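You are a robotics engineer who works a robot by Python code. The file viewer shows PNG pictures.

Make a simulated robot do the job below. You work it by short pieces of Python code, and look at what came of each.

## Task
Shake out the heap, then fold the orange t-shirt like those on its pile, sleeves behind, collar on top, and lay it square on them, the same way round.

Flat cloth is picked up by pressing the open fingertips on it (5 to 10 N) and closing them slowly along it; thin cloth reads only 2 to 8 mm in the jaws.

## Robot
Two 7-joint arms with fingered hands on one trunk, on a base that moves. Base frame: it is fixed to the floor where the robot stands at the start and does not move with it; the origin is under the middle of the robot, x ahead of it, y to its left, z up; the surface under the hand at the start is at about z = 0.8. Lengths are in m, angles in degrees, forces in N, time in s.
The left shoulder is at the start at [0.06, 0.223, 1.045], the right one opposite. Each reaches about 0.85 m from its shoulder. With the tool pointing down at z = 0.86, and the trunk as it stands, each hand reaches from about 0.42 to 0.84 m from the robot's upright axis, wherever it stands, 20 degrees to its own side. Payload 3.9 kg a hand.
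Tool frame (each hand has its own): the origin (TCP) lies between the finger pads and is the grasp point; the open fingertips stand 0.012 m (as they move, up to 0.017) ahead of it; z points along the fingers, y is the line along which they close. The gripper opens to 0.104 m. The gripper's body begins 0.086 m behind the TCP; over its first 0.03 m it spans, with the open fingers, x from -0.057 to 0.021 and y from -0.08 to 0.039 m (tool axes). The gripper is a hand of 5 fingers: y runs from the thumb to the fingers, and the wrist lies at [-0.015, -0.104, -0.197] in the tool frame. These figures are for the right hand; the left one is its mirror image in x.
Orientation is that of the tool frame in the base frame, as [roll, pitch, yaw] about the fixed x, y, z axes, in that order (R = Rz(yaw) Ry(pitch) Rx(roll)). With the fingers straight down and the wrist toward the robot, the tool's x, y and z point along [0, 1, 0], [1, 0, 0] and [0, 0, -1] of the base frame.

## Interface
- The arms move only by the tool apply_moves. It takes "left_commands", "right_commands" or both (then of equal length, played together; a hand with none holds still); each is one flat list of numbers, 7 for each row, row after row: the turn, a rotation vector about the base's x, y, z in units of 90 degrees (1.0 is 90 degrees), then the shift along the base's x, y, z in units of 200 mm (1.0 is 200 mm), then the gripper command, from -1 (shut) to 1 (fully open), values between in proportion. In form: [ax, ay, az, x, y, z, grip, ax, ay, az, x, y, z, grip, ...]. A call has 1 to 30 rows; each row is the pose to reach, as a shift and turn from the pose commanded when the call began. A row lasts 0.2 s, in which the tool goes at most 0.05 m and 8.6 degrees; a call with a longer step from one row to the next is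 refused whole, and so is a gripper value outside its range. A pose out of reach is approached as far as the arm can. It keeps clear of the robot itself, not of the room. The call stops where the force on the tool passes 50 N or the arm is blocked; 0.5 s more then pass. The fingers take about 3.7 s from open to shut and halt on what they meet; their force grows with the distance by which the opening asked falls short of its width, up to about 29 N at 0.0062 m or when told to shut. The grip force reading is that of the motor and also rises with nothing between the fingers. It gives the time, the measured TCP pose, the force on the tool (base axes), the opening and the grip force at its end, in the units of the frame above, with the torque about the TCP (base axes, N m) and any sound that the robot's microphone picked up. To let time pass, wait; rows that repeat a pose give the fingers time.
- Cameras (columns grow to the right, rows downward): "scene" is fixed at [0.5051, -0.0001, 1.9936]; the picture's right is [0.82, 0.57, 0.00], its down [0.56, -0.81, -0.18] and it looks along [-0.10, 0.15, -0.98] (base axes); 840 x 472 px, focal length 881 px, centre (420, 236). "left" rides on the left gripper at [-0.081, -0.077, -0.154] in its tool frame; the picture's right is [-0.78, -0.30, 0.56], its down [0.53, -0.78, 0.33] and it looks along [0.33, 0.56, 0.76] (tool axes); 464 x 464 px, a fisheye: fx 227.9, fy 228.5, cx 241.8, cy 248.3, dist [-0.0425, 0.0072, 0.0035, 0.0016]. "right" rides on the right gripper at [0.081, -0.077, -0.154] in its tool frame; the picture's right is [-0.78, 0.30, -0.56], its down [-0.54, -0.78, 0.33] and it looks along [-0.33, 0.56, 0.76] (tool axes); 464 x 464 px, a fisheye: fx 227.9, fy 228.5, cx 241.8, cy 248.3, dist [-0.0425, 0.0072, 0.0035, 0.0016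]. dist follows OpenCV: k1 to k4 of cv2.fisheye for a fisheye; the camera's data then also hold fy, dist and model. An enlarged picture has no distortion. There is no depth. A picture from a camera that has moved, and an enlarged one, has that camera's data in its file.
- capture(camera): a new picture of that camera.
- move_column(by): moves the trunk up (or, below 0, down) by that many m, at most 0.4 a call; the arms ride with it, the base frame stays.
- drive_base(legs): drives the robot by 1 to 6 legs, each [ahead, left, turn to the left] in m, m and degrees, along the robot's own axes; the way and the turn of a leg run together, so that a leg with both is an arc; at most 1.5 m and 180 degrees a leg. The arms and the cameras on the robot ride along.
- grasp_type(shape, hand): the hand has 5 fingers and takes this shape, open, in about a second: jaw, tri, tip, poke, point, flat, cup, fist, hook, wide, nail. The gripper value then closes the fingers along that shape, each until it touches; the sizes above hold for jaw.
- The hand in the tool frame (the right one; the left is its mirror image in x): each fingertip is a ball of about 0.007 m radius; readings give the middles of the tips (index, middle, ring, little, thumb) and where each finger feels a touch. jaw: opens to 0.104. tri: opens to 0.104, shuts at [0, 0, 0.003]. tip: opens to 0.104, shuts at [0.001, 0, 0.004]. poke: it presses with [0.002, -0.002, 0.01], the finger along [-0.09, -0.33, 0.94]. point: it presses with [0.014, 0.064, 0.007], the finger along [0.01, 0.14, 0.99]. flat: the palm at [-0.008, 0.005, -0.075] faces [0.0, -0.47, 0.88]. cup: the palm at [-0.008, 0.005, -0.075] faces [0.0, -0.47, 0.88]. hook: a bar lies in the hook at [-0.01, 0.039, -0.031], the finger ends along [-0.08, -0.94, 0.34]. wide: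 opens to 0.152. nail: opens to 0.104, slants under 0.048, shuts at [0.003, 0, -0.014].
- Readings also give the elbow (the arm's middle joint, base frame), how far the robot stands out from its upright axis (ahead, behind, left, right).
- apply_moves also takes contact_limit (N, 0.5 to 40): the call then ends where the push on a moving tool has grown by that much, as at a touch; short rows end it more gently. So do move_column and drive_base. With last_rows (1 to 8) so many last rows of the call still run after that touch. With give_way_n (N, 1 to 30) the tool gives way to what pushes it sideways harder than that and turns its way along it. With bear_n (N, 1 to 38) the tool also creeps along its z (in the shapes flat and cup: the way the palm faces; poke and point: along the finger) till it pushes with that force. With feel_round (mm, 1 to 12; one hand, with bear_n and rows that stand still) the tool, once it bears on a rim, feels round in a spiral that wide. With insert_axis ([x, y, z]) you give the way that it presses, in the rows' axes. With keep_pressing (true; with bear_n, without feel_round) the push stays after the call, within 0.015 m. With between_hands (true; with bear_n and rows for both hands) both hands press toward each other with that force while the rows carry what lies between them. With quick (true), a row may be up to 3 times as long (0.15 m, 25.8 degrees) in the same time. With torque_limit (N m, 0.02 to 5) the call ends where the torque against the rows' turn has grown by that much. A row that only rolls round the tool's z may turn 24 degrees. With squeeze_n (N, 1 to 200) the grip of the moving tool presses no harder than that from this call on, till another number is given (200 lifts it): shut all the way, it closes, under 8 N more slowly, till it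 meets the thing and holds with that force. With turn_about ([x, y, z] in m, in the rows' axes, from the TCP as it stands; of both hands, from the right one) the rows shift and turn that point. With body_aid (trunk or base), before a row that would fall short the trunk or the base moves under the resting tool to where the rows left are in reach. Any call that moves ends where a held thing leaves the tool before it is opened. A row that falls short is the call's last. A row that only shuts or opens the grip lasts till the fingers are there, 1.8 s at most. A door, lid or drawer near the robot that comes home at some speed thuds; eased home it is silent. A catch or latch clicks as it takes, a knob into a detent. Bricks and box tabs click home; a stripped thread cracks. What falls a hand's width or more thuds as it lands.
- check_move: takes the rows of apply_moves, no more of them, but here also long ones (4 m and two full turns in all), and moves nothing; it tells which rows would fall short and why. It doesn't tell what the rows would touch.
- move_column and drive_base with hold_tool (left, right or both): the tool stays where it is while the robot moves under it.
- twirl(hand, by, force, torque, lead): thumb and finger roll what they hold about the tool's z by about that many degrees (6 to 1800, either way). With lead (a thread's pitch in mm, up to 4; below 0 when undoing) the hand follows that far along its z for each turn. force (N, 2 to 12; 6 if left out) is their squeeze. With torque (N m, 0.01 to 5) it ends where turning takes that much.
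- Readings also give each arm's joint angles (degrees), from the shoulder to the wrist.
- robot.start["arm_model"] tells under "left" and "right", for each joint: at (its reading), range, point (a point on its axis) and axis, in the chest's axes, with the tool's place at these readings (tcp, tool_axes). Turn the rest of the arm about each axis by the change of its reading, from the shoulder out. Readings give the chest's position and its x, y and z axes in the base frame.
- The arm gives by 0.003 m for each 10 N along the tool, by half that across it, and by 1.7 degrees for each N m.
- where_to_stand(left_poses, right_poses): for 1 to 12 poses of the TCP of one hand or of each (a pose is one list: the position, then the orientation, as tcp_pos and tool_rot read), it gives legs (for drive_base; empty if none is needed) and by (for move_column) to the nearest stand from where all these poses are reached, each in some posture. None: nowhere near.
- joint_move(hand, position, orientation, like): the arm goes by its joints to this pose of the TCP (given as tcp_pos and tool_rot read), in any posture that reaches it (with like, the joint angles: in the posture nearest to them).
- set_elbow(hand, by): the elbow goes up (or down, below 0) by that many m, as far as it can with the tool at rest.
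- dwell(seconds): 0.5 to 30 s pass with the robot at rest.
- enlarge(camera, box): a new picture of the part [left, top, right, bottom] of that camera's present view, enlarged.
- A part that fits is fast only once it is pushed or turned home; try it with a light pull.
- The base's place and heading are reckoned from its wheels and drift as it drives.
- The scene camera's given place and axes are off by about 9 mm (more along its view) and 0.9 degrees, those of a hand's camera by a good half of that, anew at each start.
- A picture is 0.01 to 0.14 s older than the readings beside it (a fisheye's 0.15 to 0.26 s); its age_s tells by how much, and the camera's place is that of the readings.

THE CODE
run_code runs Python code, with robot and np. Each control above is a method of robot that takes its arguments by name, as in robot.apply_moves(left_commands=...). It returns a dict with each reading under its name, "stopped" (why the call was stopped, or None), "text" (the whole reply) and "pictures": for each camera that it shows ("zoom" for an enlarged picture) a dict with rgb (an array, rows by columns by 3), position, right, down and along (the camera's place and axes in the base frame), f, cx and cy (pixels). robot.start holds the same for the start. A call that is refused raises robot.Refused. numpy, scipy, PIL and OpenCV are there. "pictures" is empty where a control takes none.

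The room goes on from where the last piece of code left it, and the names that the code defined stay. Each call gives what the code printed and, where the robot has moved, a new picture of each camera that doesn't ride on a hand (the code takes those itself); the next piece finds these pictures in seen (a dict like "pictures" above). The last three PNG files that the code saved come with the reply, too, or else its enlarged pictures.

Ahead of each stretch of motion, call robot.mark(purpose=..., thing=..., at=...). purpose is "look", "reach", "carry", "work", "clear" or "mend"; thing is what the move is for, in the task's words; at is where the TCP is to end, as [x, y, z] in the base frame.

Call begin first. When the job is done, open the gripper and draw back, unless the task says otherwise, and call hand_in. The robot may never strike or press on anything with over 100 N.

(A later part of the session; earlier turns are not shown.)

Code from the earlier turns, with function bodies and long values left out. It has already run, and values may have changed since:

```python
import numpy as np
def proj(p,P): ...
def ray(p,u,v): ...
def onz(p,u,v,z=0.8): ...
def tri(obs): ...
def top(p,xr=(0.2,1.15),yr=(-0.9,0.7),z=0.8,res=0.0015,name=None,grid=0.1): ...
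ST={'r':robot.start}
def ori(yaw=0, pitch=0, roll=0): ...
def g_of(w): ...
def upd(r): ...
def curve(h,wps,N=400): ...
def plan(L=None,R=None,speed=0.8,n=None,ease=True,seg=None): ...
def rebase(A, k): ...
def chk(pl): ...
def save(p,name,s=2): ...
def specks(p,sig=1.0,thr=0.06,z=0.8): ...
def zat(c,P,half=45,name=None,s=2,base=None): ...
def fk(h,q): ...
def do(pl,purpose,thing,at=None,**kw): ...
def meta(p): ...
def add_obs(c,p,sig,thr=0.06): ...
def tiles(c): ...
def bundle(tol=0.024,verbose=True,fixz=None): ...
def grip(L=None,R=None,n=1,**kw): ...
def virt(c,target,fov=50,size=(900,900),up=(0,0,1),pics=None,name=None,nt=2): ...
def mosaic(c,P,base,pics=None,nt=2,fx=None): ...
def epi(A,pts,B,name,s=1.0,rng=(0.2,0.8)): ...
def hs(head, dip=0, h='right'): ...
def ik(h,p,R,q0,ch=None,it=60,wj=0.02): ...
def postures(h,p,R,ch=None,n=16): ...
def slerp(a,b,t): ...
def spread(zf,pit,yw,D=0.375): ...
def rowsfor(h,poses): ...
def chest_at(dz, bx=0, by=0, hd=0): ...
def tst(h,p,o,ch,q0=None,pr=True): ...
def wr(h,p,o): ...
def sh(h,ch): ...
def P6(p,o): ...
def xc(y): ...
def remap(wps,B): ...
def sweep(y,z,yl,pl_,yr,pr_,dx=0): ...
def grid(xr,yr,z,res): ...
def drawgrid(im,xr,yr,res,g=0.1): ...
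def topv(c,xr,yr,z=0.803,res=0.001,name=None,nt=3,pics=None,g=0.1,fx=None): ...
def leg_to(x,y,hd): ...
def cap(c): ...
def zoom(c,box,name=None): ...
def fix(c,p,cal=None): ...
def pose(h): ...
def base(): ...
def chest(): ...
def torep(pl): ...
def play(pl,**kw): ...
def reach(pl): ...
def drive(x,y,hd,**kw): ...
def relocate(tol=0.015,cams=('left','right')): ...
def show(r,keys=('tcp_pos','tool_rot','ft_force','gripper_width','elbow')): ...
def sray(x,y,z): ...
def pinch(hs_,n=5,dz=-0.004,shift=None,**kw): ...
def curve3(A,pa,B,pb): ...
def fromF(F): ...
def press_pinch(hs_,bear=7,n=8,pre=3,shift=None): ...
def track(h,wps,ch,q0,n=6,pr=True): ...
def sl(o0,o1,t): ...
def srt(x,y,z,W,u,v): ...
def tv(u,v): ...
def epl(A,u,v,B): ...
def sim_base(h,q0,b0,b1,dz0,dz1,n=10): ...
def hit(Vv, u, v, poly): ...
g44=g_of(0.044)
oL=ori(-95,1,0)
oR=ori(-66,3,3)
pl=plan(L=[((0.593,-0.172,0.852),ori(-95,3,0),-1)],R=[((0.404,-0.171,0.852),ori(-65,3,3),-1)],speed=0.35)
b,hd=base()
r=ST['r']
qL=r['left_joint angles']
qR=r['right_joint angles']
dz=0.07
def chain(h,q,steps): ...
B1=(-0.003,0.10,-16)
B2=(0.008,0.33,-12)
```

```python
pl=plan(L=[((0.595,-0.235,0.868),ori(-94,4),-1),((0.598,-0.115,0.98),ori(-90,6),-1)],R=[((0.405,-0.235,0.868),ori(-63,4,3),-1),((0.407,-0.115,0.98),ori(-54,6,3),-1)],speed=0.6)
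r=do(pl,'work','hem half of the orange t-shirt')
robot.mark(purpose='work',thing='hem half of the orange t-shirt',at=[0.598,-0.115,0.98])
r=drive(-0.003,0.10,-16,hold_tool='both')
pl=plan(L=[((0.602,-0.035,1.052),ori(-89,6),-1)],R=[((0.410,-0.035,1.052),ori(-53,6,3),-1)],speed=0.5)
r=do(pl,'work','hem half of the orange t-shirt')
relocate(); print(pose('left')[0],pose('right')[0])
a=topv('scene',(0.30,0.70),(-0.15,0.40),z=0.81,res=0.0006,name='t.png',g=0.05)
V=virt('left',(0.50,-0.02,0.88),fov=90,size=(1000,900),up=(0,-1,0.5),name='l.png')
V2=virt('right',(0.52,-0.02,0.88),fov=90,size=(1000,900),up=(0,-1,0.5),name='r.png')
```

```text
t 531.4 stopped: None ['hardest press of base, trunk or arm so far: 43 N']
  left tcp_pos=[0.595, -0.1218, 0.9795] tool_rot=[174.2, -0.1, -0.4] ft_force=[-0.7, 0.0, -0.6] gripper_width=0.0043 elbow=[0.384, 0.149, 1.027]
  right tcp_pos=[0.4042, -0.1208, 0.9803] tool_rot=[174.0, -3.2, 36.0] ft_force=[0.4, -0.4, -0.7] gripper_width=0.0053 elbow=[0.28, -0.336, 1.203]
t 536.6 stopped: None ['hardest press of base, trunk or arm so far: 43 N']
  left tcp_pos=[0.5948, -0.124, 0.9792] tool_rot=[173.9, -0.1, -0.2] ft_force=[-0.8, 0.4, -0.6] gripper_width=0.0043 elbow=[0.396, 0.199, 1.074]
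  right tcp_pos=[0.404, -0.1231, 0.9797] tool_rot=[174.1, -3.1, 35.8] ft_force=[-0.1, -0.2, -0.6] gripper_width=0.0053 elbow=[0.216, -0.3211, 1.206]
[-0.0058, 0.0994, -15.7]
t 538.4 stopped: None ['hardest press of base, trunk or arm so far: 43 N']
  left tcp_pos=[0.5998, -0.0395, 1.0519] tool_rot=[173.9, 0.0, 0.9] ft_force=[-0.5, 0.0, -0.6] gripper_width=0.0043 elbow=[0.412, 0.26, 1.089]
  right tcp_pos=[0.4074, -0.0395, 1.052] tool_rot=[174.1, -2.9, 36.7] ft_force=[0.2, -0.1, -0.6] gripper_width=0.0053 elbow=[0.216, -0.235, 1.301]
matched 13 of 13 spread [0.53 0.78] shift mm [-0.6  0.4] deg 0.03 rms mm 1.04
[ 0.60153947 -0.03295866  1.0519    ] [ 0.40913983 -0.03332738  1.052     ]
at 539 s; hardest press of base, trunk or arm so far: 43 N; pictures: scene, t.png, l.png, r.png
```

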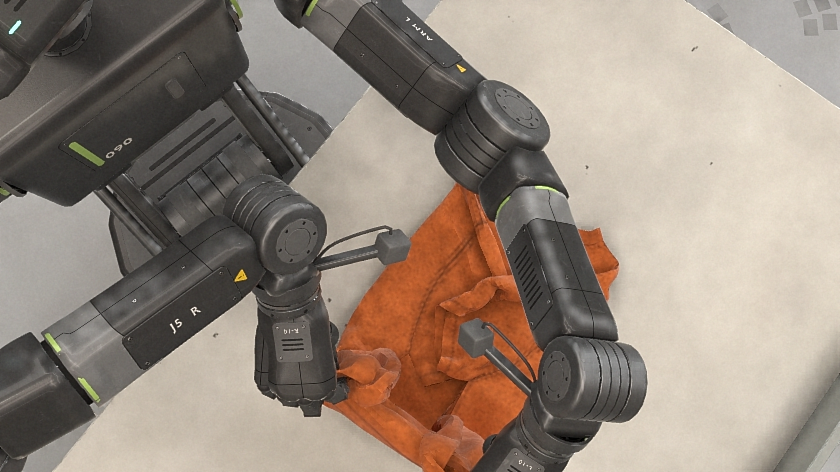

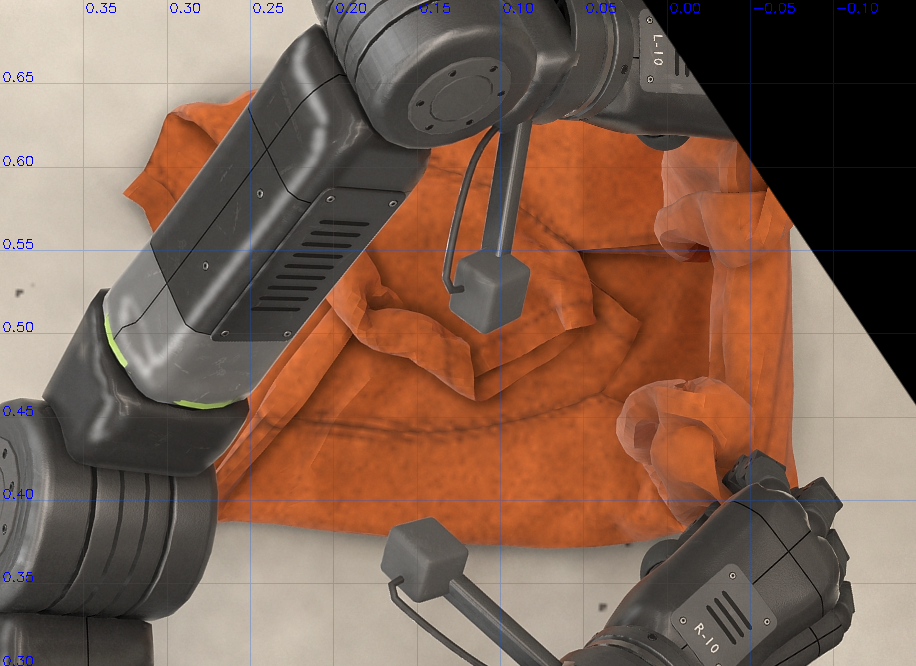

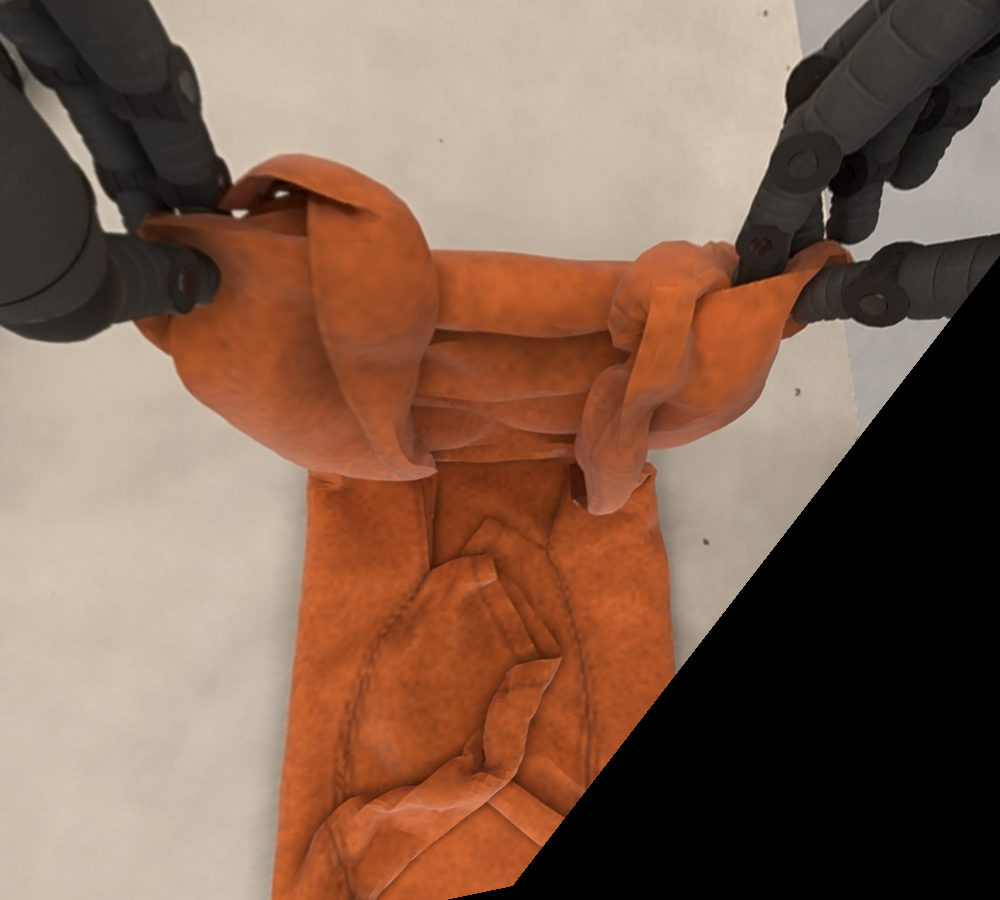

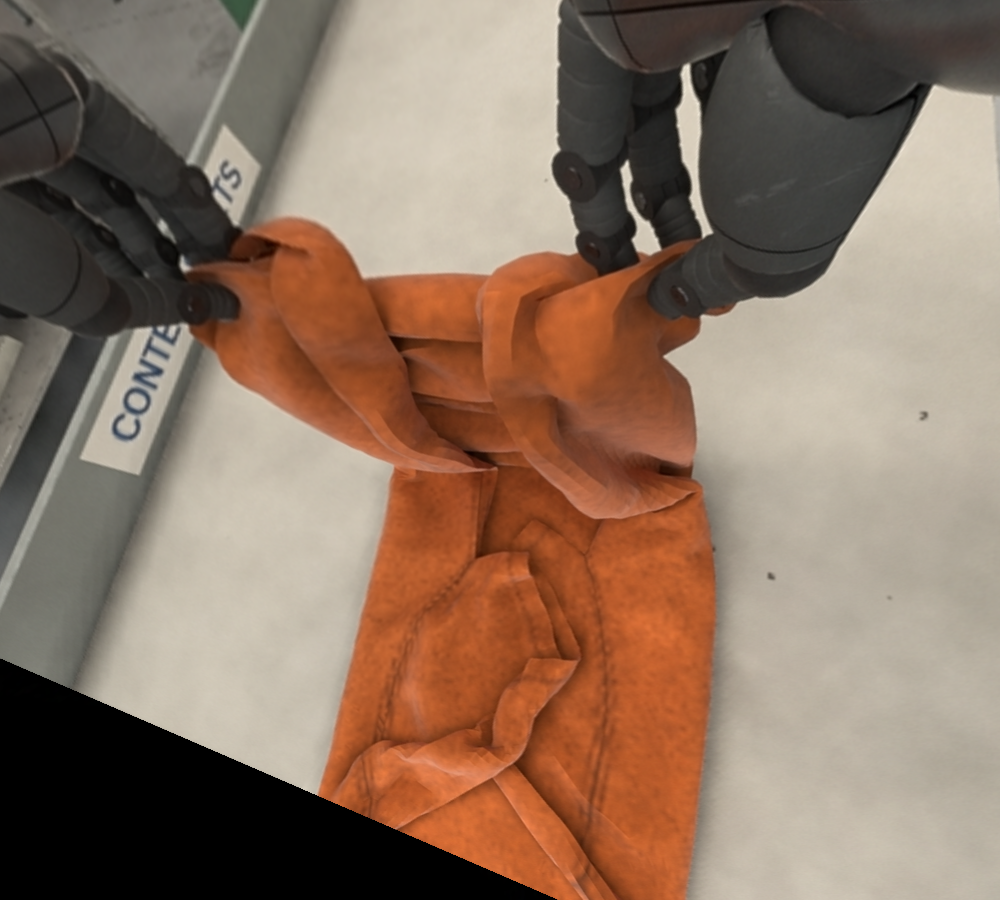

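```python
pl=plan(L=[((0.607,0.088,0.945),ori(-92,12),-1)],R=[((0.414,0.088,0.945),ori(-55,10,3),-1)],speed=0.55)
r=do(pl,'work','hem half of the orange t-shirt')
robot.mark(purpose='work',thing='hem half of the orange t-shirt',at=[0.607,0.088,0.945])
r=drive(0.008,0.32,-12.5,hold_tool='both')
relocate(); print(pose('left')[0],pose('right')[0])
a=topv('scene',(0.30,0.70),(-0.15,0.40),z=0.81,res=0.0006,name='t.png',g=0.05)
V=virt('left',(0.50,0.08,0.86),fov=90,size=(1000,900),up=(0,-1,0.8),name='l.png')
V2=virt('right',(0.50,0.08,0.86),fov=90,size=(1000,900),up=(0,-1,0.8),name='r.png')
```

```text
t 541.0 stopped: None ['hardest press of base, trunk or arm so far: 43 N']
  left tcp_pos=[0.6052, 0.0812, 0.9453] tool_rot=[168.3, 0.1, -1.9] ft_force=[-0.6, -0.1, -0.5] gripper_width=0.004 elbow=[0.385, 0.366, 0.997]
  right tcp_pos=[0.4129, 0.0824, 0.9452] tool_rot=[169.8, -3.0, 35.3] ft_force=[0.0, -0.2, -0.4] gripper_width=0.0053 elbow=[0.286, -0.116, 1.185]
t 546.0 stopped: None ['hardest press of base, trunk or arm so far: 43 N']
  left tcp_pos=[0.6045, 0.0806, 0.9449] tool_rot=[168.3, 0.0, -1.8] ft_force=[-0.6, 0.0, -0.7] gripper_width=0.004 elbow=[0.391, 0.41, 1.055]
  right tcp_pos=[0.4124, 0.0816, 0.9445] tool_rot=[170.1, -3.1, 35.4] ft_force=[0.1, -0.5, -0.2] gripper_width=0.0053 elbow=[0.244, -0.104, 1.2]
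[0.0037, 0.3156, -12.9]
matched 12 of 12 spread [0.54 0.56] shift mm [ 0.1 -2. ] deg -0.02 rms mm 0.91
[0.60616639 0.08501889 0.9449    ] [0.41406504 0.08571277 0.9445    ]
at 554 s; hardest press of base, trunk or arm so far: 43 N; pictures: scene, t.png, l.png, r.png
```

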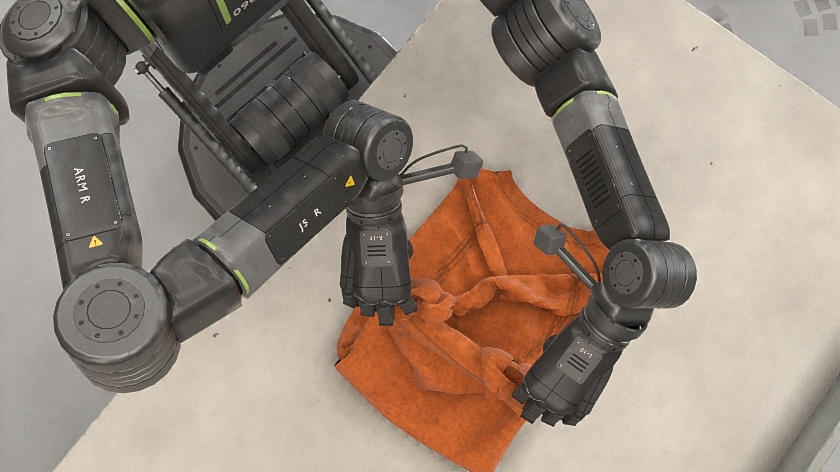

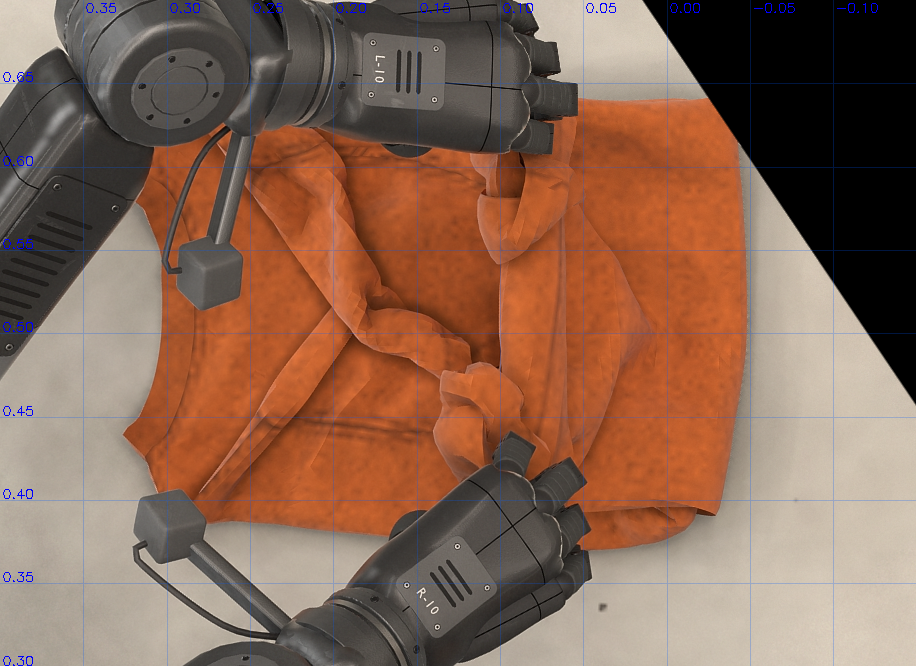

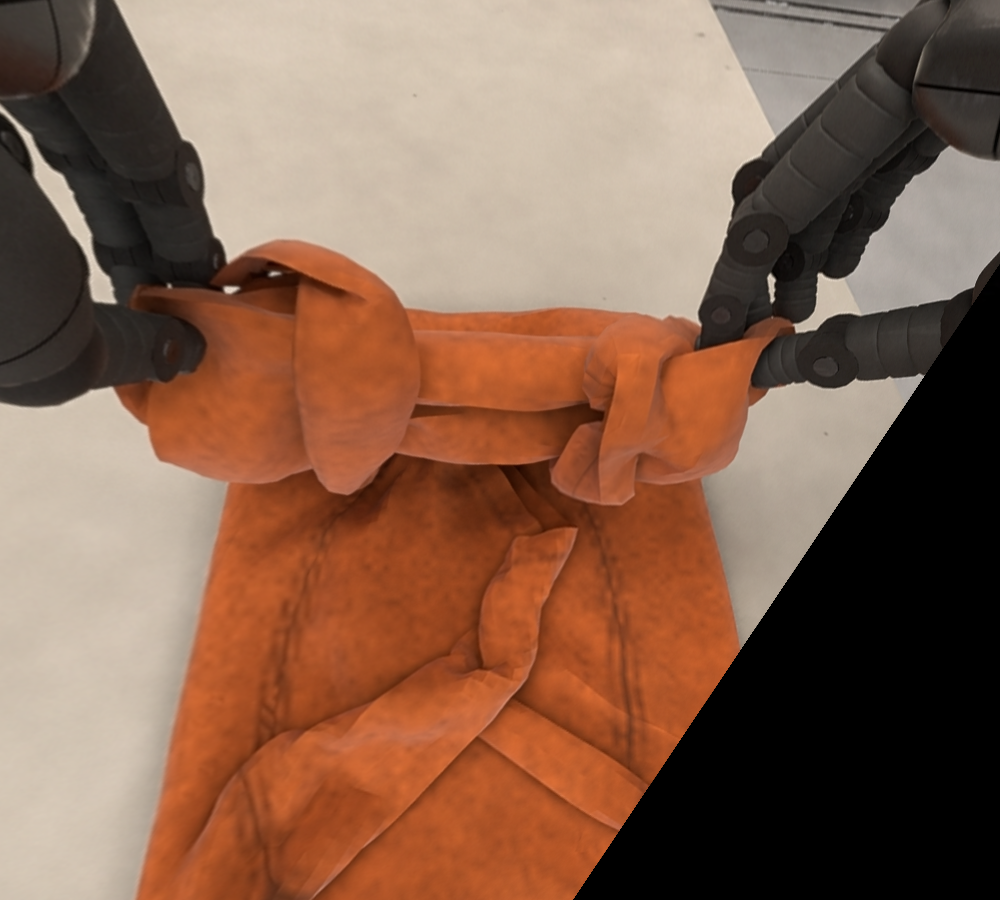

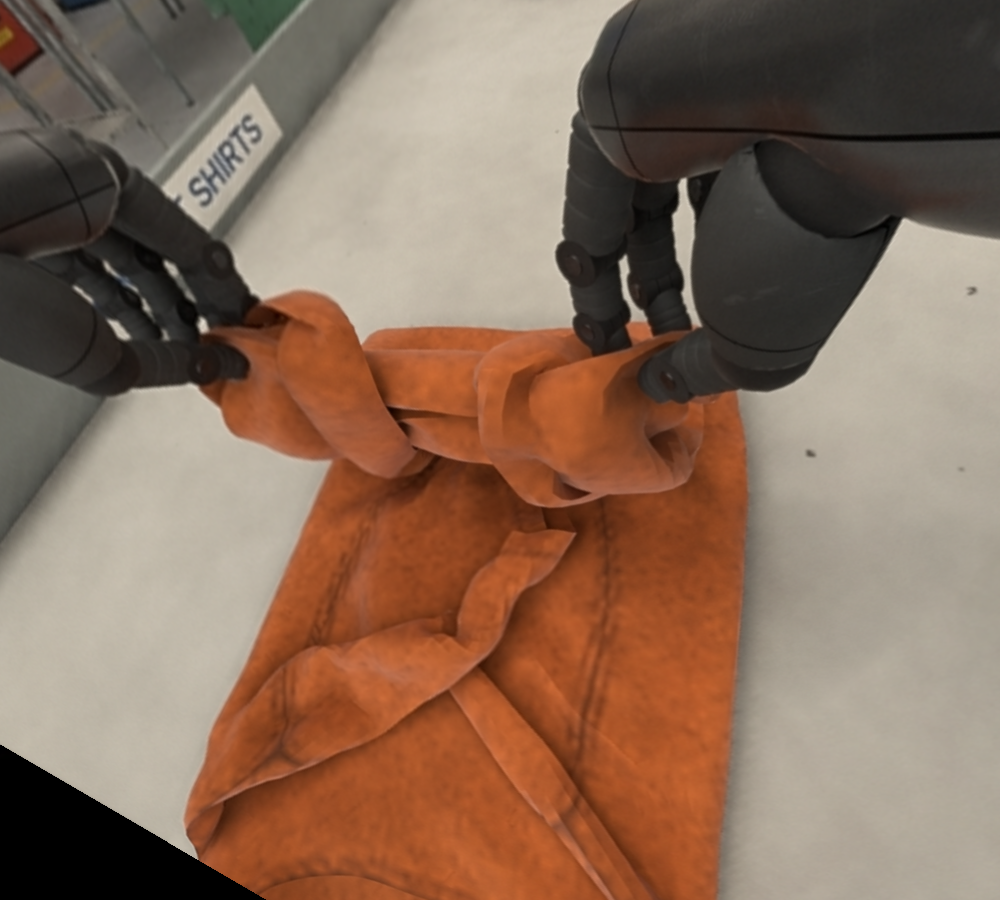

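```python
pl=plan(L=[((0.610,0.185,0.922),ori(-94,18),-1)],R=[((0.417,0.185,0.922),ori(-61,15,3),-1)],speed=0.4)
r=do(pl,'work','hem half of the orange t-shirt')
a=topv('scene',(0.30,0.70),(-0.15,0.40),z=0.815,res=0.0006,name='t.png',g=0.05)
V=virt('left',(0.50,0.2,0.86),fov=90,size=(1000,900),up=(0,-1,0.8),name='l.png')
```

```text
t 555.9 stopped: None ['hardest press of base, trunk or arm so far: 43 N']
  left tcp_pos=[0.6084, 0.1823, 0.9227] tool_rot=[162.0, 0.0, -4.2] ft_force=[-0.6, -0.2, -0.5] gripper_width=0.004 elbow=[0.394, 0.509, 0.999]
  right tcp_pos=[0.4155, 0.1823, 0.9227] tool_rot=[164.8, -2.7, 28.8] ft_force=[0.2, -0.2, -0.6] gripper_width=0.0053 elbow=[0.298, 0.034, 1.22]
at 557 s; hardest press of base, trunk or arm so far: 43 N; pictures: scene, t.png, l.png
```

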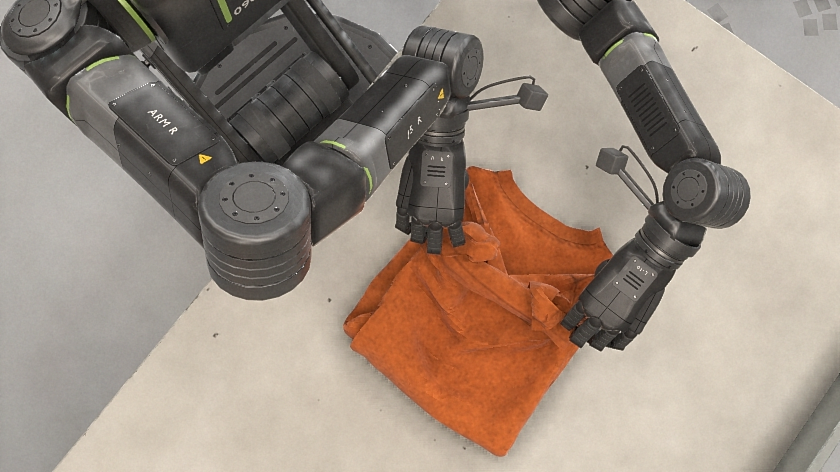

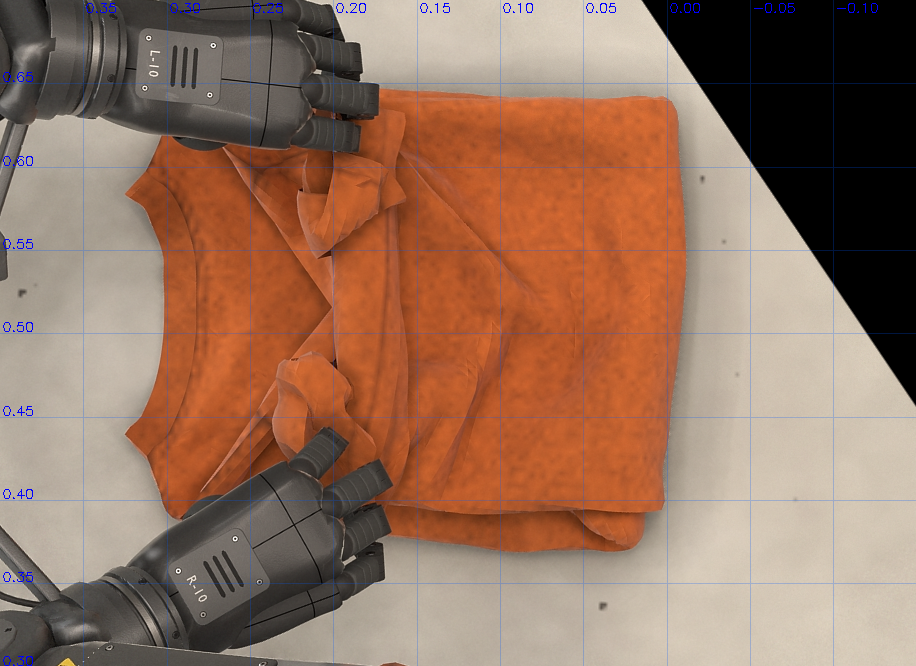

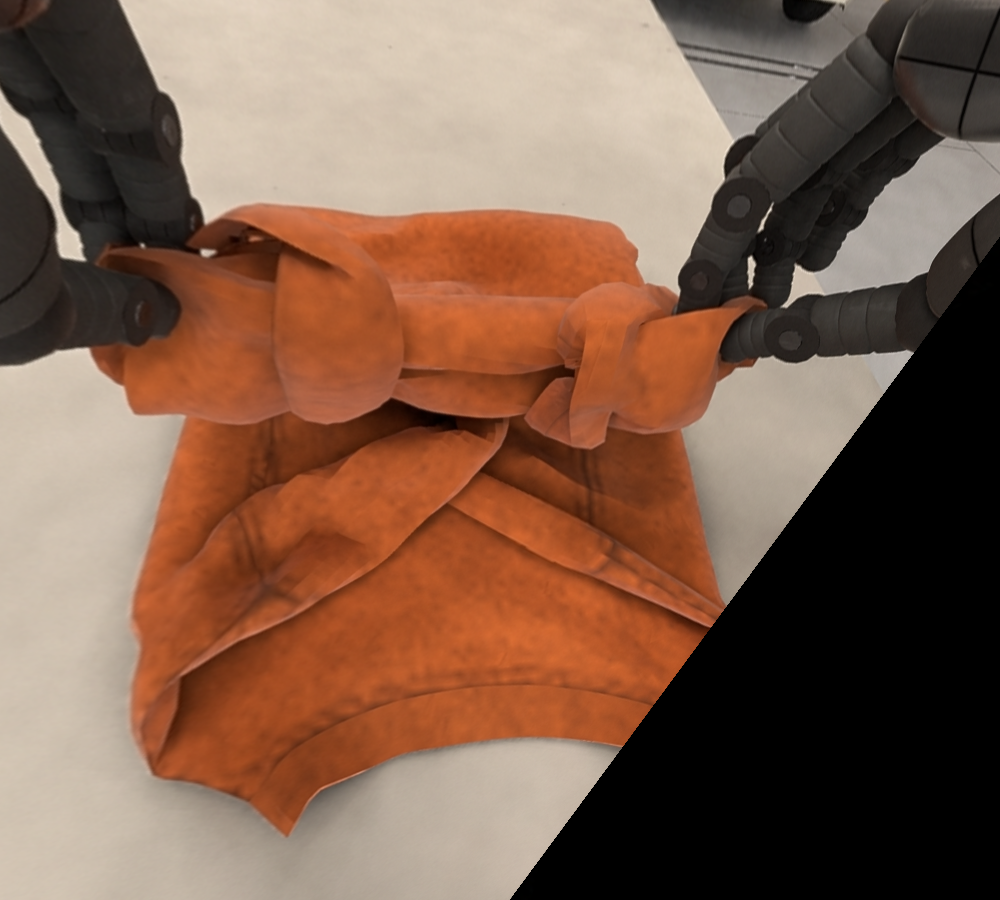

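```python
pl=plan(L=[((0.610,0.187,0.888),ori(-95,19),-1),((0.610,0.206,0.852),ori(-96,20),-1)],R=[((0.417,0.187,0.888),ori(-63,16,3),-1),((0.417,0.206,0.850),ori(-65,17,3),-1)],speed=0.35)
r=do(pl,'work','hem half of the orange t-shirt')
a=topv('scene',(0.30,0.70),(-0.15,0.40),z=0.815,res=0.0006,name='t.png',g=0.05)
V=virt('left',(0.44,0.21,0.83),fov=60,size=(1000,800),name='l.png')
V2=virt('right',(0.58,0.21,0.83),fov=60,size=(1000,800),name='r.png')
```

```text
t 562.8 stopped: None ['hardest press of base, trunk or arm so far: 43 N']
  left tcp_pos=[0.6083, 0.2021, 0.8515] tool_rot=[159.8, 0.2, -6.0] ft_force=[-0.6, -0.3, 0.0] gripper_width=0.004 elbow=[0.379, 0.517, 0.965]
  right tcp_pos=[0.4158, 0.2022, 0.8499] tool_rot=[163.2, -3.1, 25.0] ft_force=[0.3, -0.7, -0.2] gripper_width=0.0053 elbow=[0.317, 0.058, 1.132]
at 565 s; hardest press of base, trunk or arm so far: 43 N; pictures: scene, t.png, l.png, r.png
```

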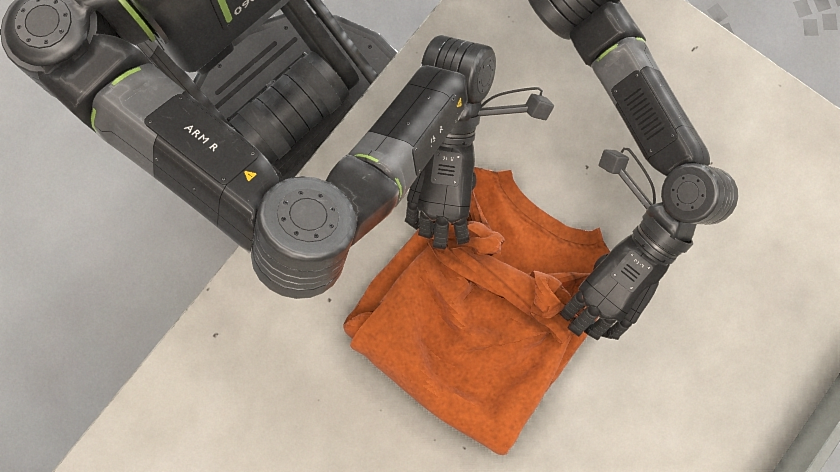

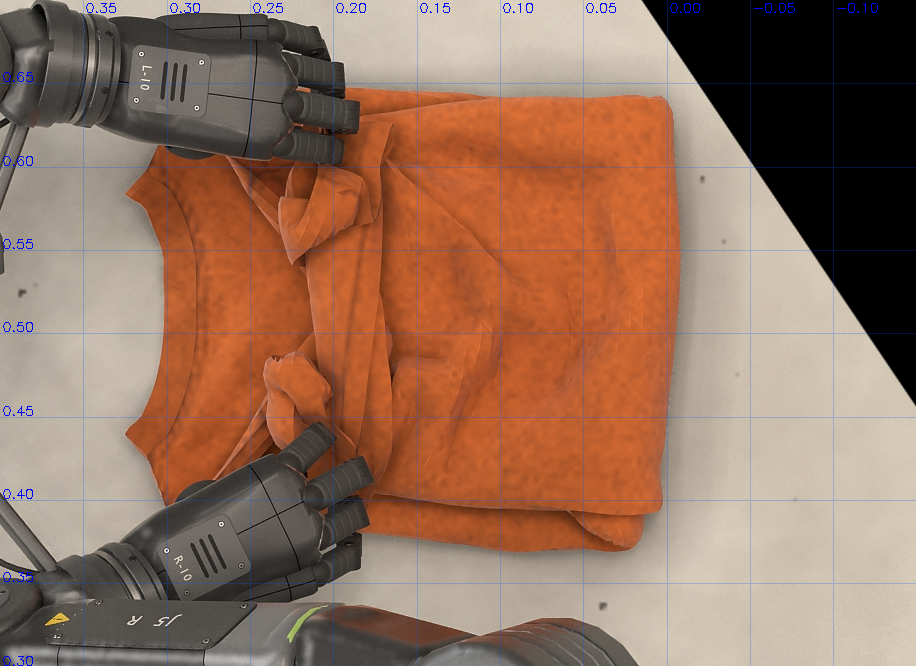

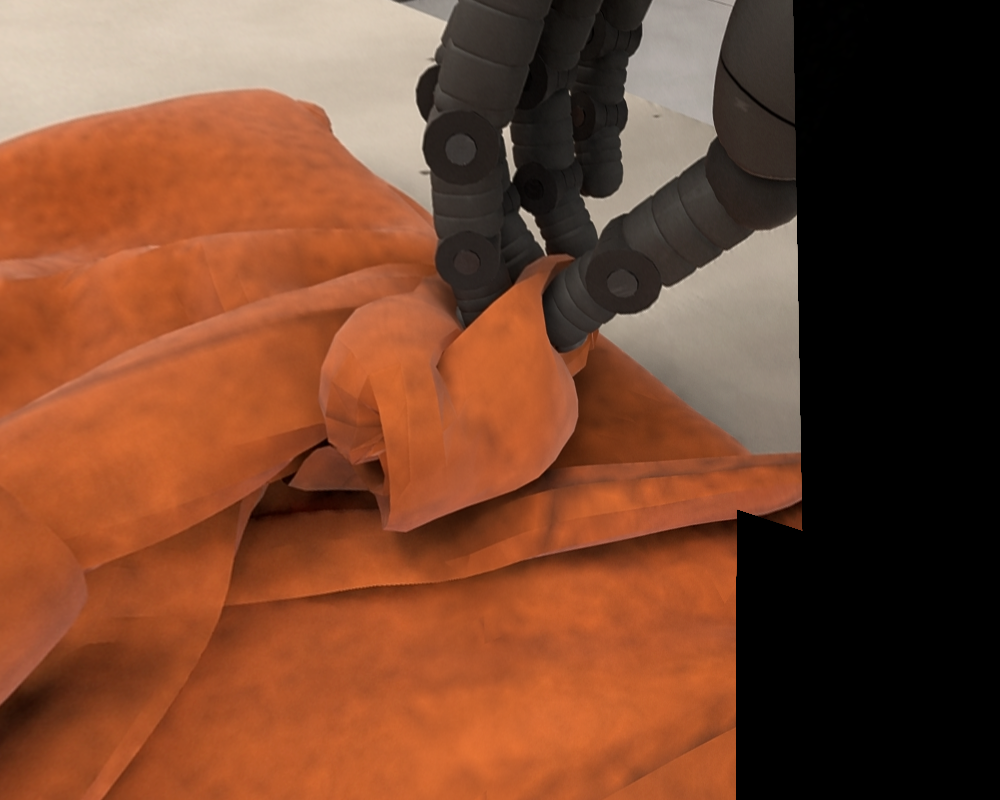

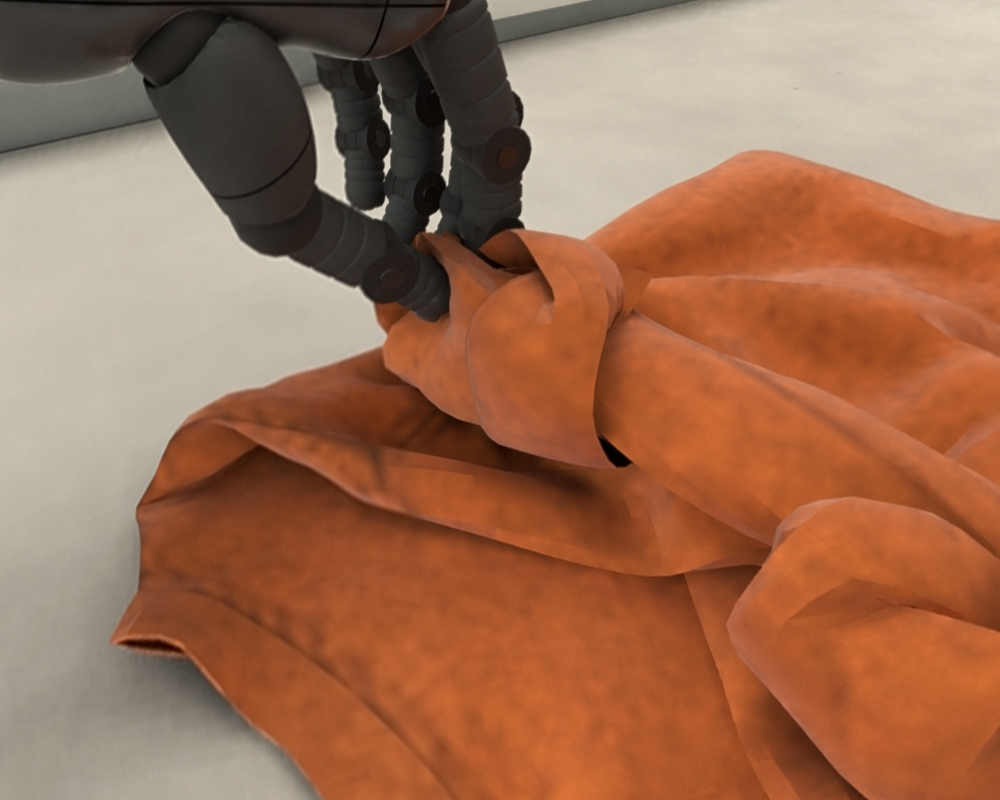

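```python
g30=g_of(0.03)
pl=plan(L=[((0.610,0.221,0.849),ori(-96,13),g30)],R=[((0.416,0.221,0.847),ori(-66,11,3),g30)],n=6,ease=False)
r=do(pl,'work','hem of the orange t-shirt')
pl=plan(L=[((0.608,0.255,0.842),ori(-96,2),g30),((0.606,0.288,0.840),ori(-96,0),g30),((0.606,0.30,0.875),ori(-97,3),g_of(0.036)),((0.608,0.29,0.90),ori(-98,5),g44)],
        R=[((0.418,0.255,0.839),ori(-66,2,3),g30),((0.42,0.288,0.836),ori(-65,0,3),g30),((0.42,0.298,0.873),ori(-64,3,3),g_of(0.036)),((0.418,0.285,0.90),ori(-64,5,3),g44)],speed=0.35)
r=do(pl,'work','hem of the orange t-shirt')
a=topv('scene',(0.33,0.70),(-0.08,0.38),z=0.815,res=0.0005,name='t.png',g=0.05)
V=virt('left',(0.44,0.26,0.82),fov=60,size=(1000,800),name='l.png')
V2=virt('right',(0.58,0.26,0.82),fov=60,size=(1000,800),name='r.png')
```

```text
t 570.5 stopped: None ['hardest press of base, trunk or arm so far: 43 N']
  left tcp_pos=[0.6087, 0.2162, 0.8488] tool_rot=[166.8, -0.1, -6.0] ft_force=[-0.8, 0.2, -0.2] gripper_width=0.0288 elbow=[0.384, 0.522, 0.974]
  right tcp_pos=[0.4144, 0.2166, 0.8464] tool_rot=[169.0, -3.0, 23.8] ft_force=[0.2, -0.4, -0.1] gripper_width=0.0273 elbow=[0.316, 0.048, 1.117]
t 573.7 stopped: None ['hardest press of base, trunk or arm so far: 43 N']
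  left tcp_pos=[0.6068, 0.2856, 0.9003] tool_rot=[175.3, -0.2, -8.2] ft_force=[-0.5, 0.1, -0.5] gripper_width=0.0428 elbow=[0.394, 0.562, 1.002]
  right tcp_pos=[0.4166, 0.2817, 0.8996] tool_rot=[175.1, -3.1, 26.1] ft_force=[0.2, -0.2, -0.3] gripper_width=0.0418 elbow=[0.317, 0.082, 1.145]
at 574 s; hardest press of base, trunk or arm so far: 43 N; pictures: scene, t.png, l.png, r.png
```

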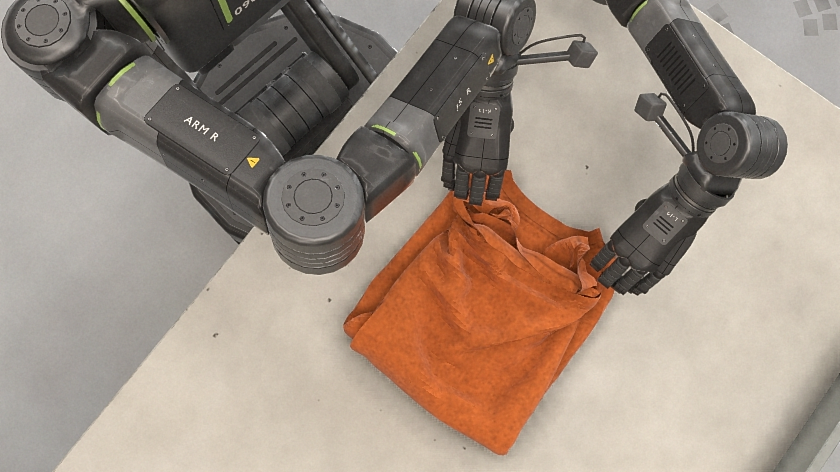

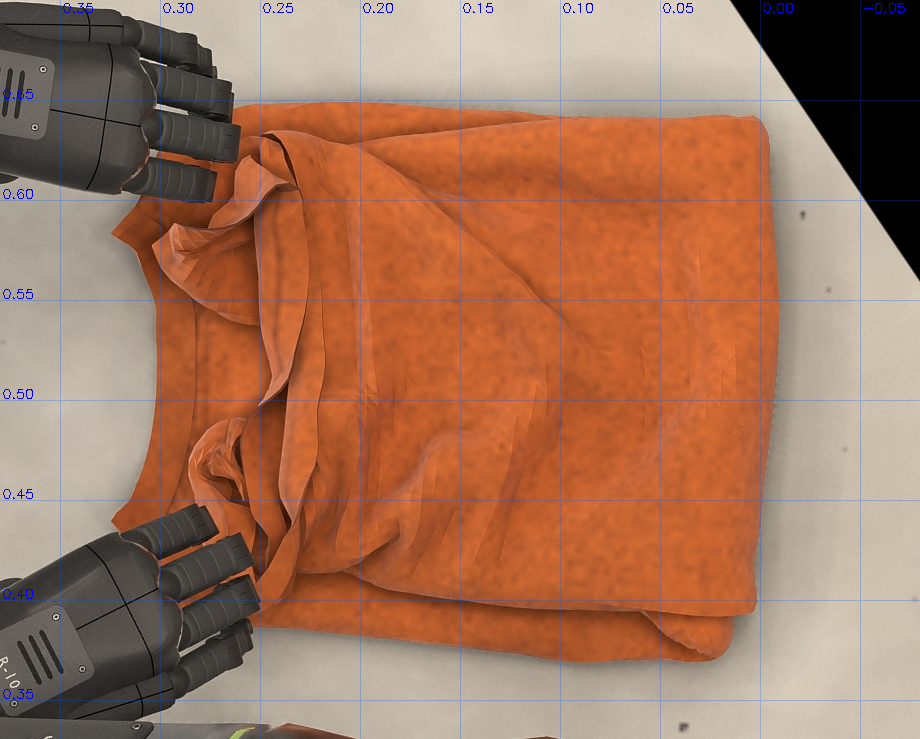

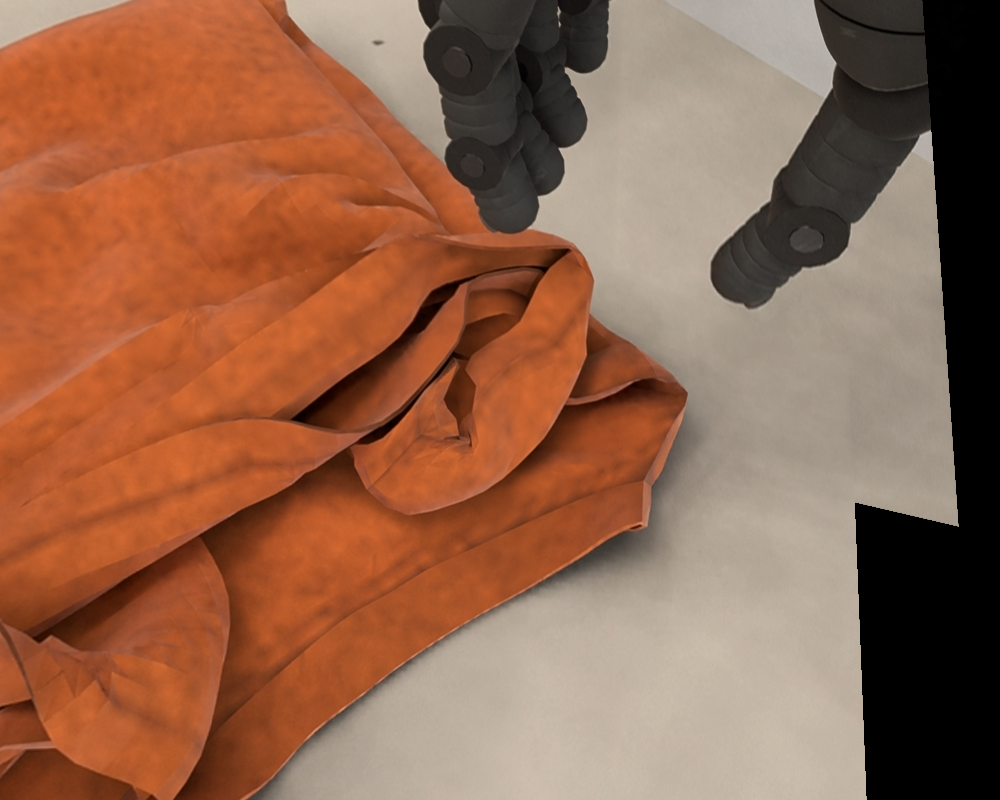

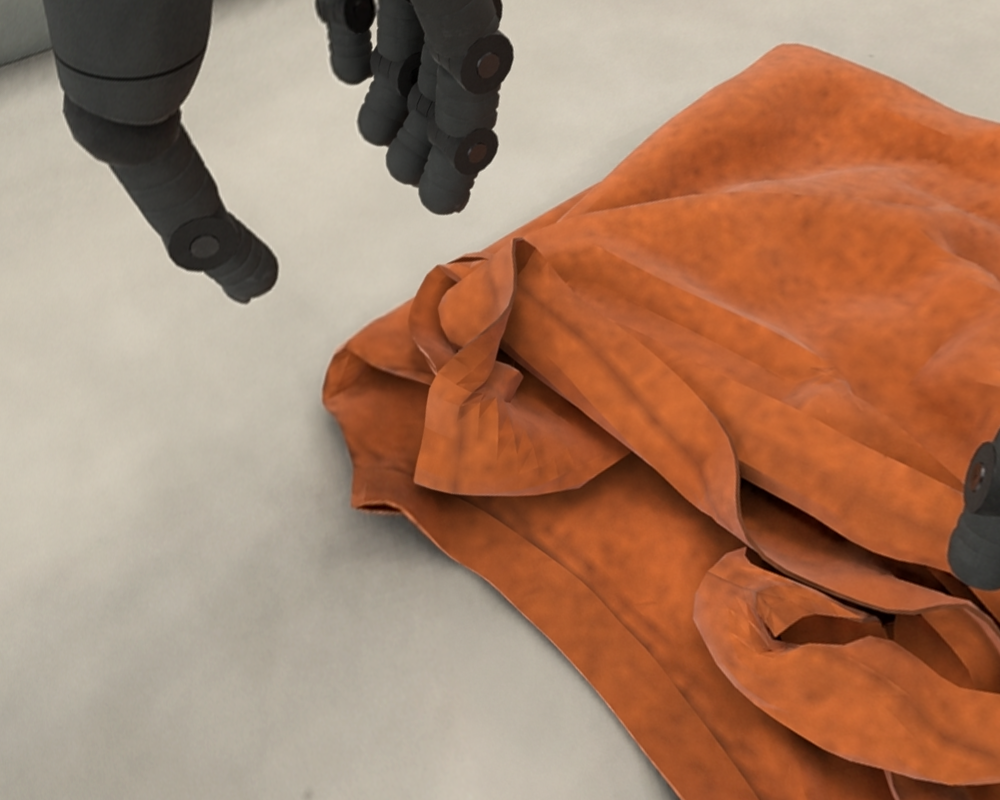

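```python
b=topv('left',(0.35,0.68),(0.14,0.36),z=0.808,res=0.0003,name='l.png',g=0.02)
c=topv('right',(0.35,0.68),(0.14,0.36),z=0.808,res=0.0003,name='r.png',g=0.02)
S=fix('scene',cap('scene'))
for nm,a_,b_ in [('near hem corner top',(V,572,248),None)]:
    pass
print(hit(V2,517,240,[(0.606,0.232),(0.612,0.238),(0.62,0.255)]))
print(hit(V2,415,485,[(0.578,0.304),(0.588,0.296)]))
print(hit(V,410,514,[(0.47,0.286),(0.485,0.275)]))
print(hit(V2,735,450,[(0.505,0.24),(0.52,0.232)]))
```

```text
(array([0.606 , 0.2268, 0.8555]), 0.0)
(array([0.5771, 0.3022, 0.8149]), 0.0008)
(array([0.4851, 0.2734, 0.8169]), 0.0)
(array([0.5056, 0.2337, 0.8393]), 0.0)
at 574 s; hardest press of base, trunk or arm so far: 43 N; pictures: l.png, r.png
```

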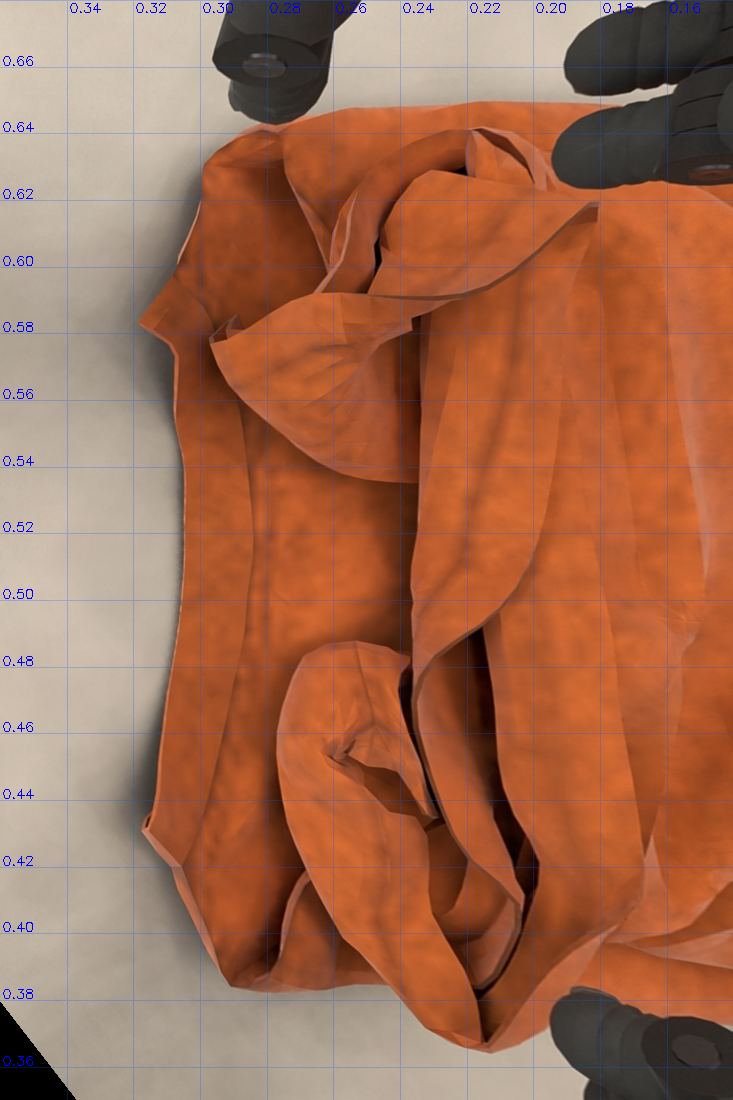

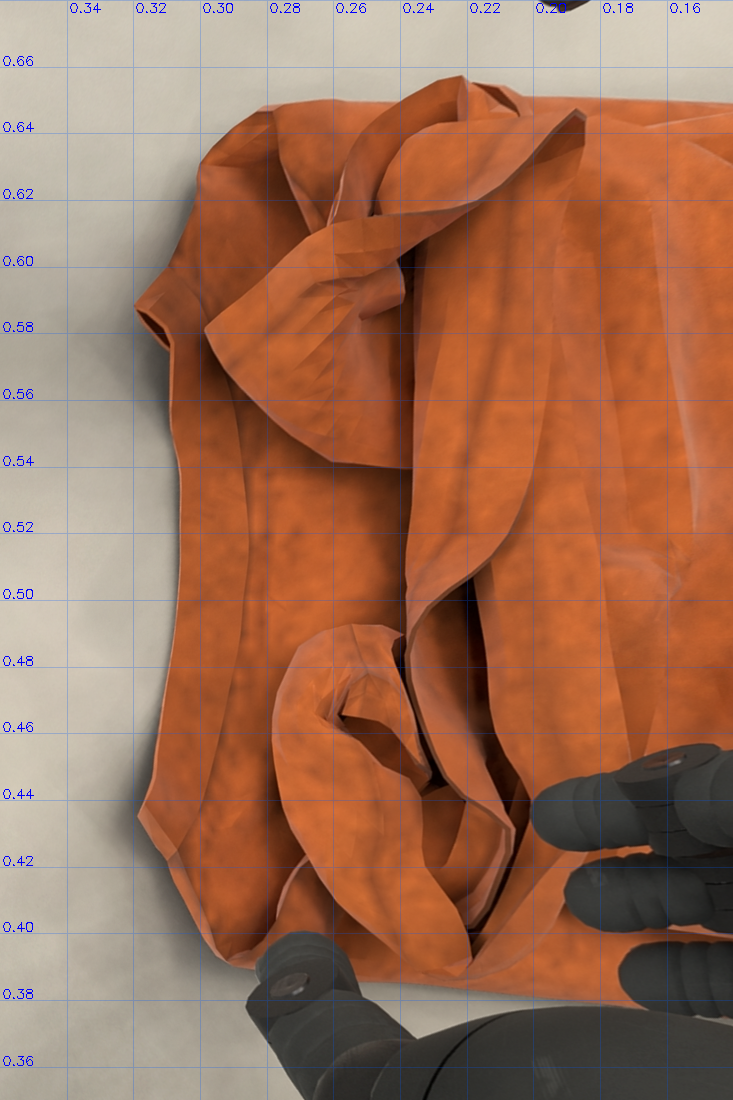

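```python
g60=g_of(0.06); g42=g_of(0.042)
oL=ori(-98,7,0); oR=ori(-68,7,3)
pl=plan(L=[((0.609,0.253,0.885),oL,g60),((0.610,0.249,0.847),oL,g60)],R=[((0.425,0.256,0.885),oR,g60),((0.428,0.252,0.847),oR,g60)],n=7)
print(reach(pl))
r=do(pl,'reach','shoulders and hem of the orange t-shirt')
pl=plan(L=[((0.611,0.258,0.824),oL,g42)],R=[((0.4245,0.260,0.824),oR,g42)],n=5)
r=do(pl,'reach','shoulders and hem of the orange t-shirt')
V=virt('left',(0.425,0.265,0.82),fov=45,size=(1000,800),name='l.png')
V2=virt('right',(0.61,0.265,0.82),fov=45,size=(1000,800),name='r.png')
for h in ('left','right'):
    p,o=pose(h); print(h,np.round(p+o.apply(np.array(r[h+'_fingertips'])),4).tolist())
```

```text
(True, 'every row is in reach')
t 575.5 stopped: None ['hardest press of base, trunk or arm so far: 43 N']
  left tcp_pos=[0.6081, 0.2446, 0.8474] tool_rot=[172.9, -0.1, -8.2] ft_force=[-0.6, 0.4, -0.1] gripper_width=0.0586 elbow=[0.388, 0.5309, 0.983]
  right tcp_pos=[0.4259, 0.2475, 0.8478] tool_rot=[172.9, -2.8, 22.0] ft_force=[0.2, -0.3, -0.2] gripper_width=0.0601 elbow=[0.317, 0.065, 1.103]
t 577.0 stopped: None ['hardest press of base, trunk or arm so far: 43 N']
  left tcp_pos=[0.6105, 0.2538, 0.824] tool_rot=[172.9, -0.1, -8.2] ft_force=[-0.8, -0.2, 0.1] gripper_width=0.0431 elbow=[0.384, 0.535, 0.973]
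  right tcp_pos=[0.4241, 0.2551, 0.8245] tool_rot=[172.9, -3.3, 21.7] ft_force=[0.6, -1.1, 1.7] gripper_width=0.0229 elbow=[0.316, 0.072, 1.082]
left [[0.602, 0.2317, 0.8234], [0.6191, 0.228, 0.8231], [0.6351, 0.227, 0.8276], [0.65, 0.2244, 0.8401], [0.6155, 0.2864, 0.8174]]
right [[0.4346, 0.2486, 0.8242], [0.4213, 0.2382, 0.8233], [0.4059, 0.2331, 0.8241], [0.3912, 0.2281, 0.8356], [0.4251, 0.2658, 0.8256]]
at 578 s; hardest press of base, trunk or arm so far: 43 N; pictures: scene, l.png, r.png
```

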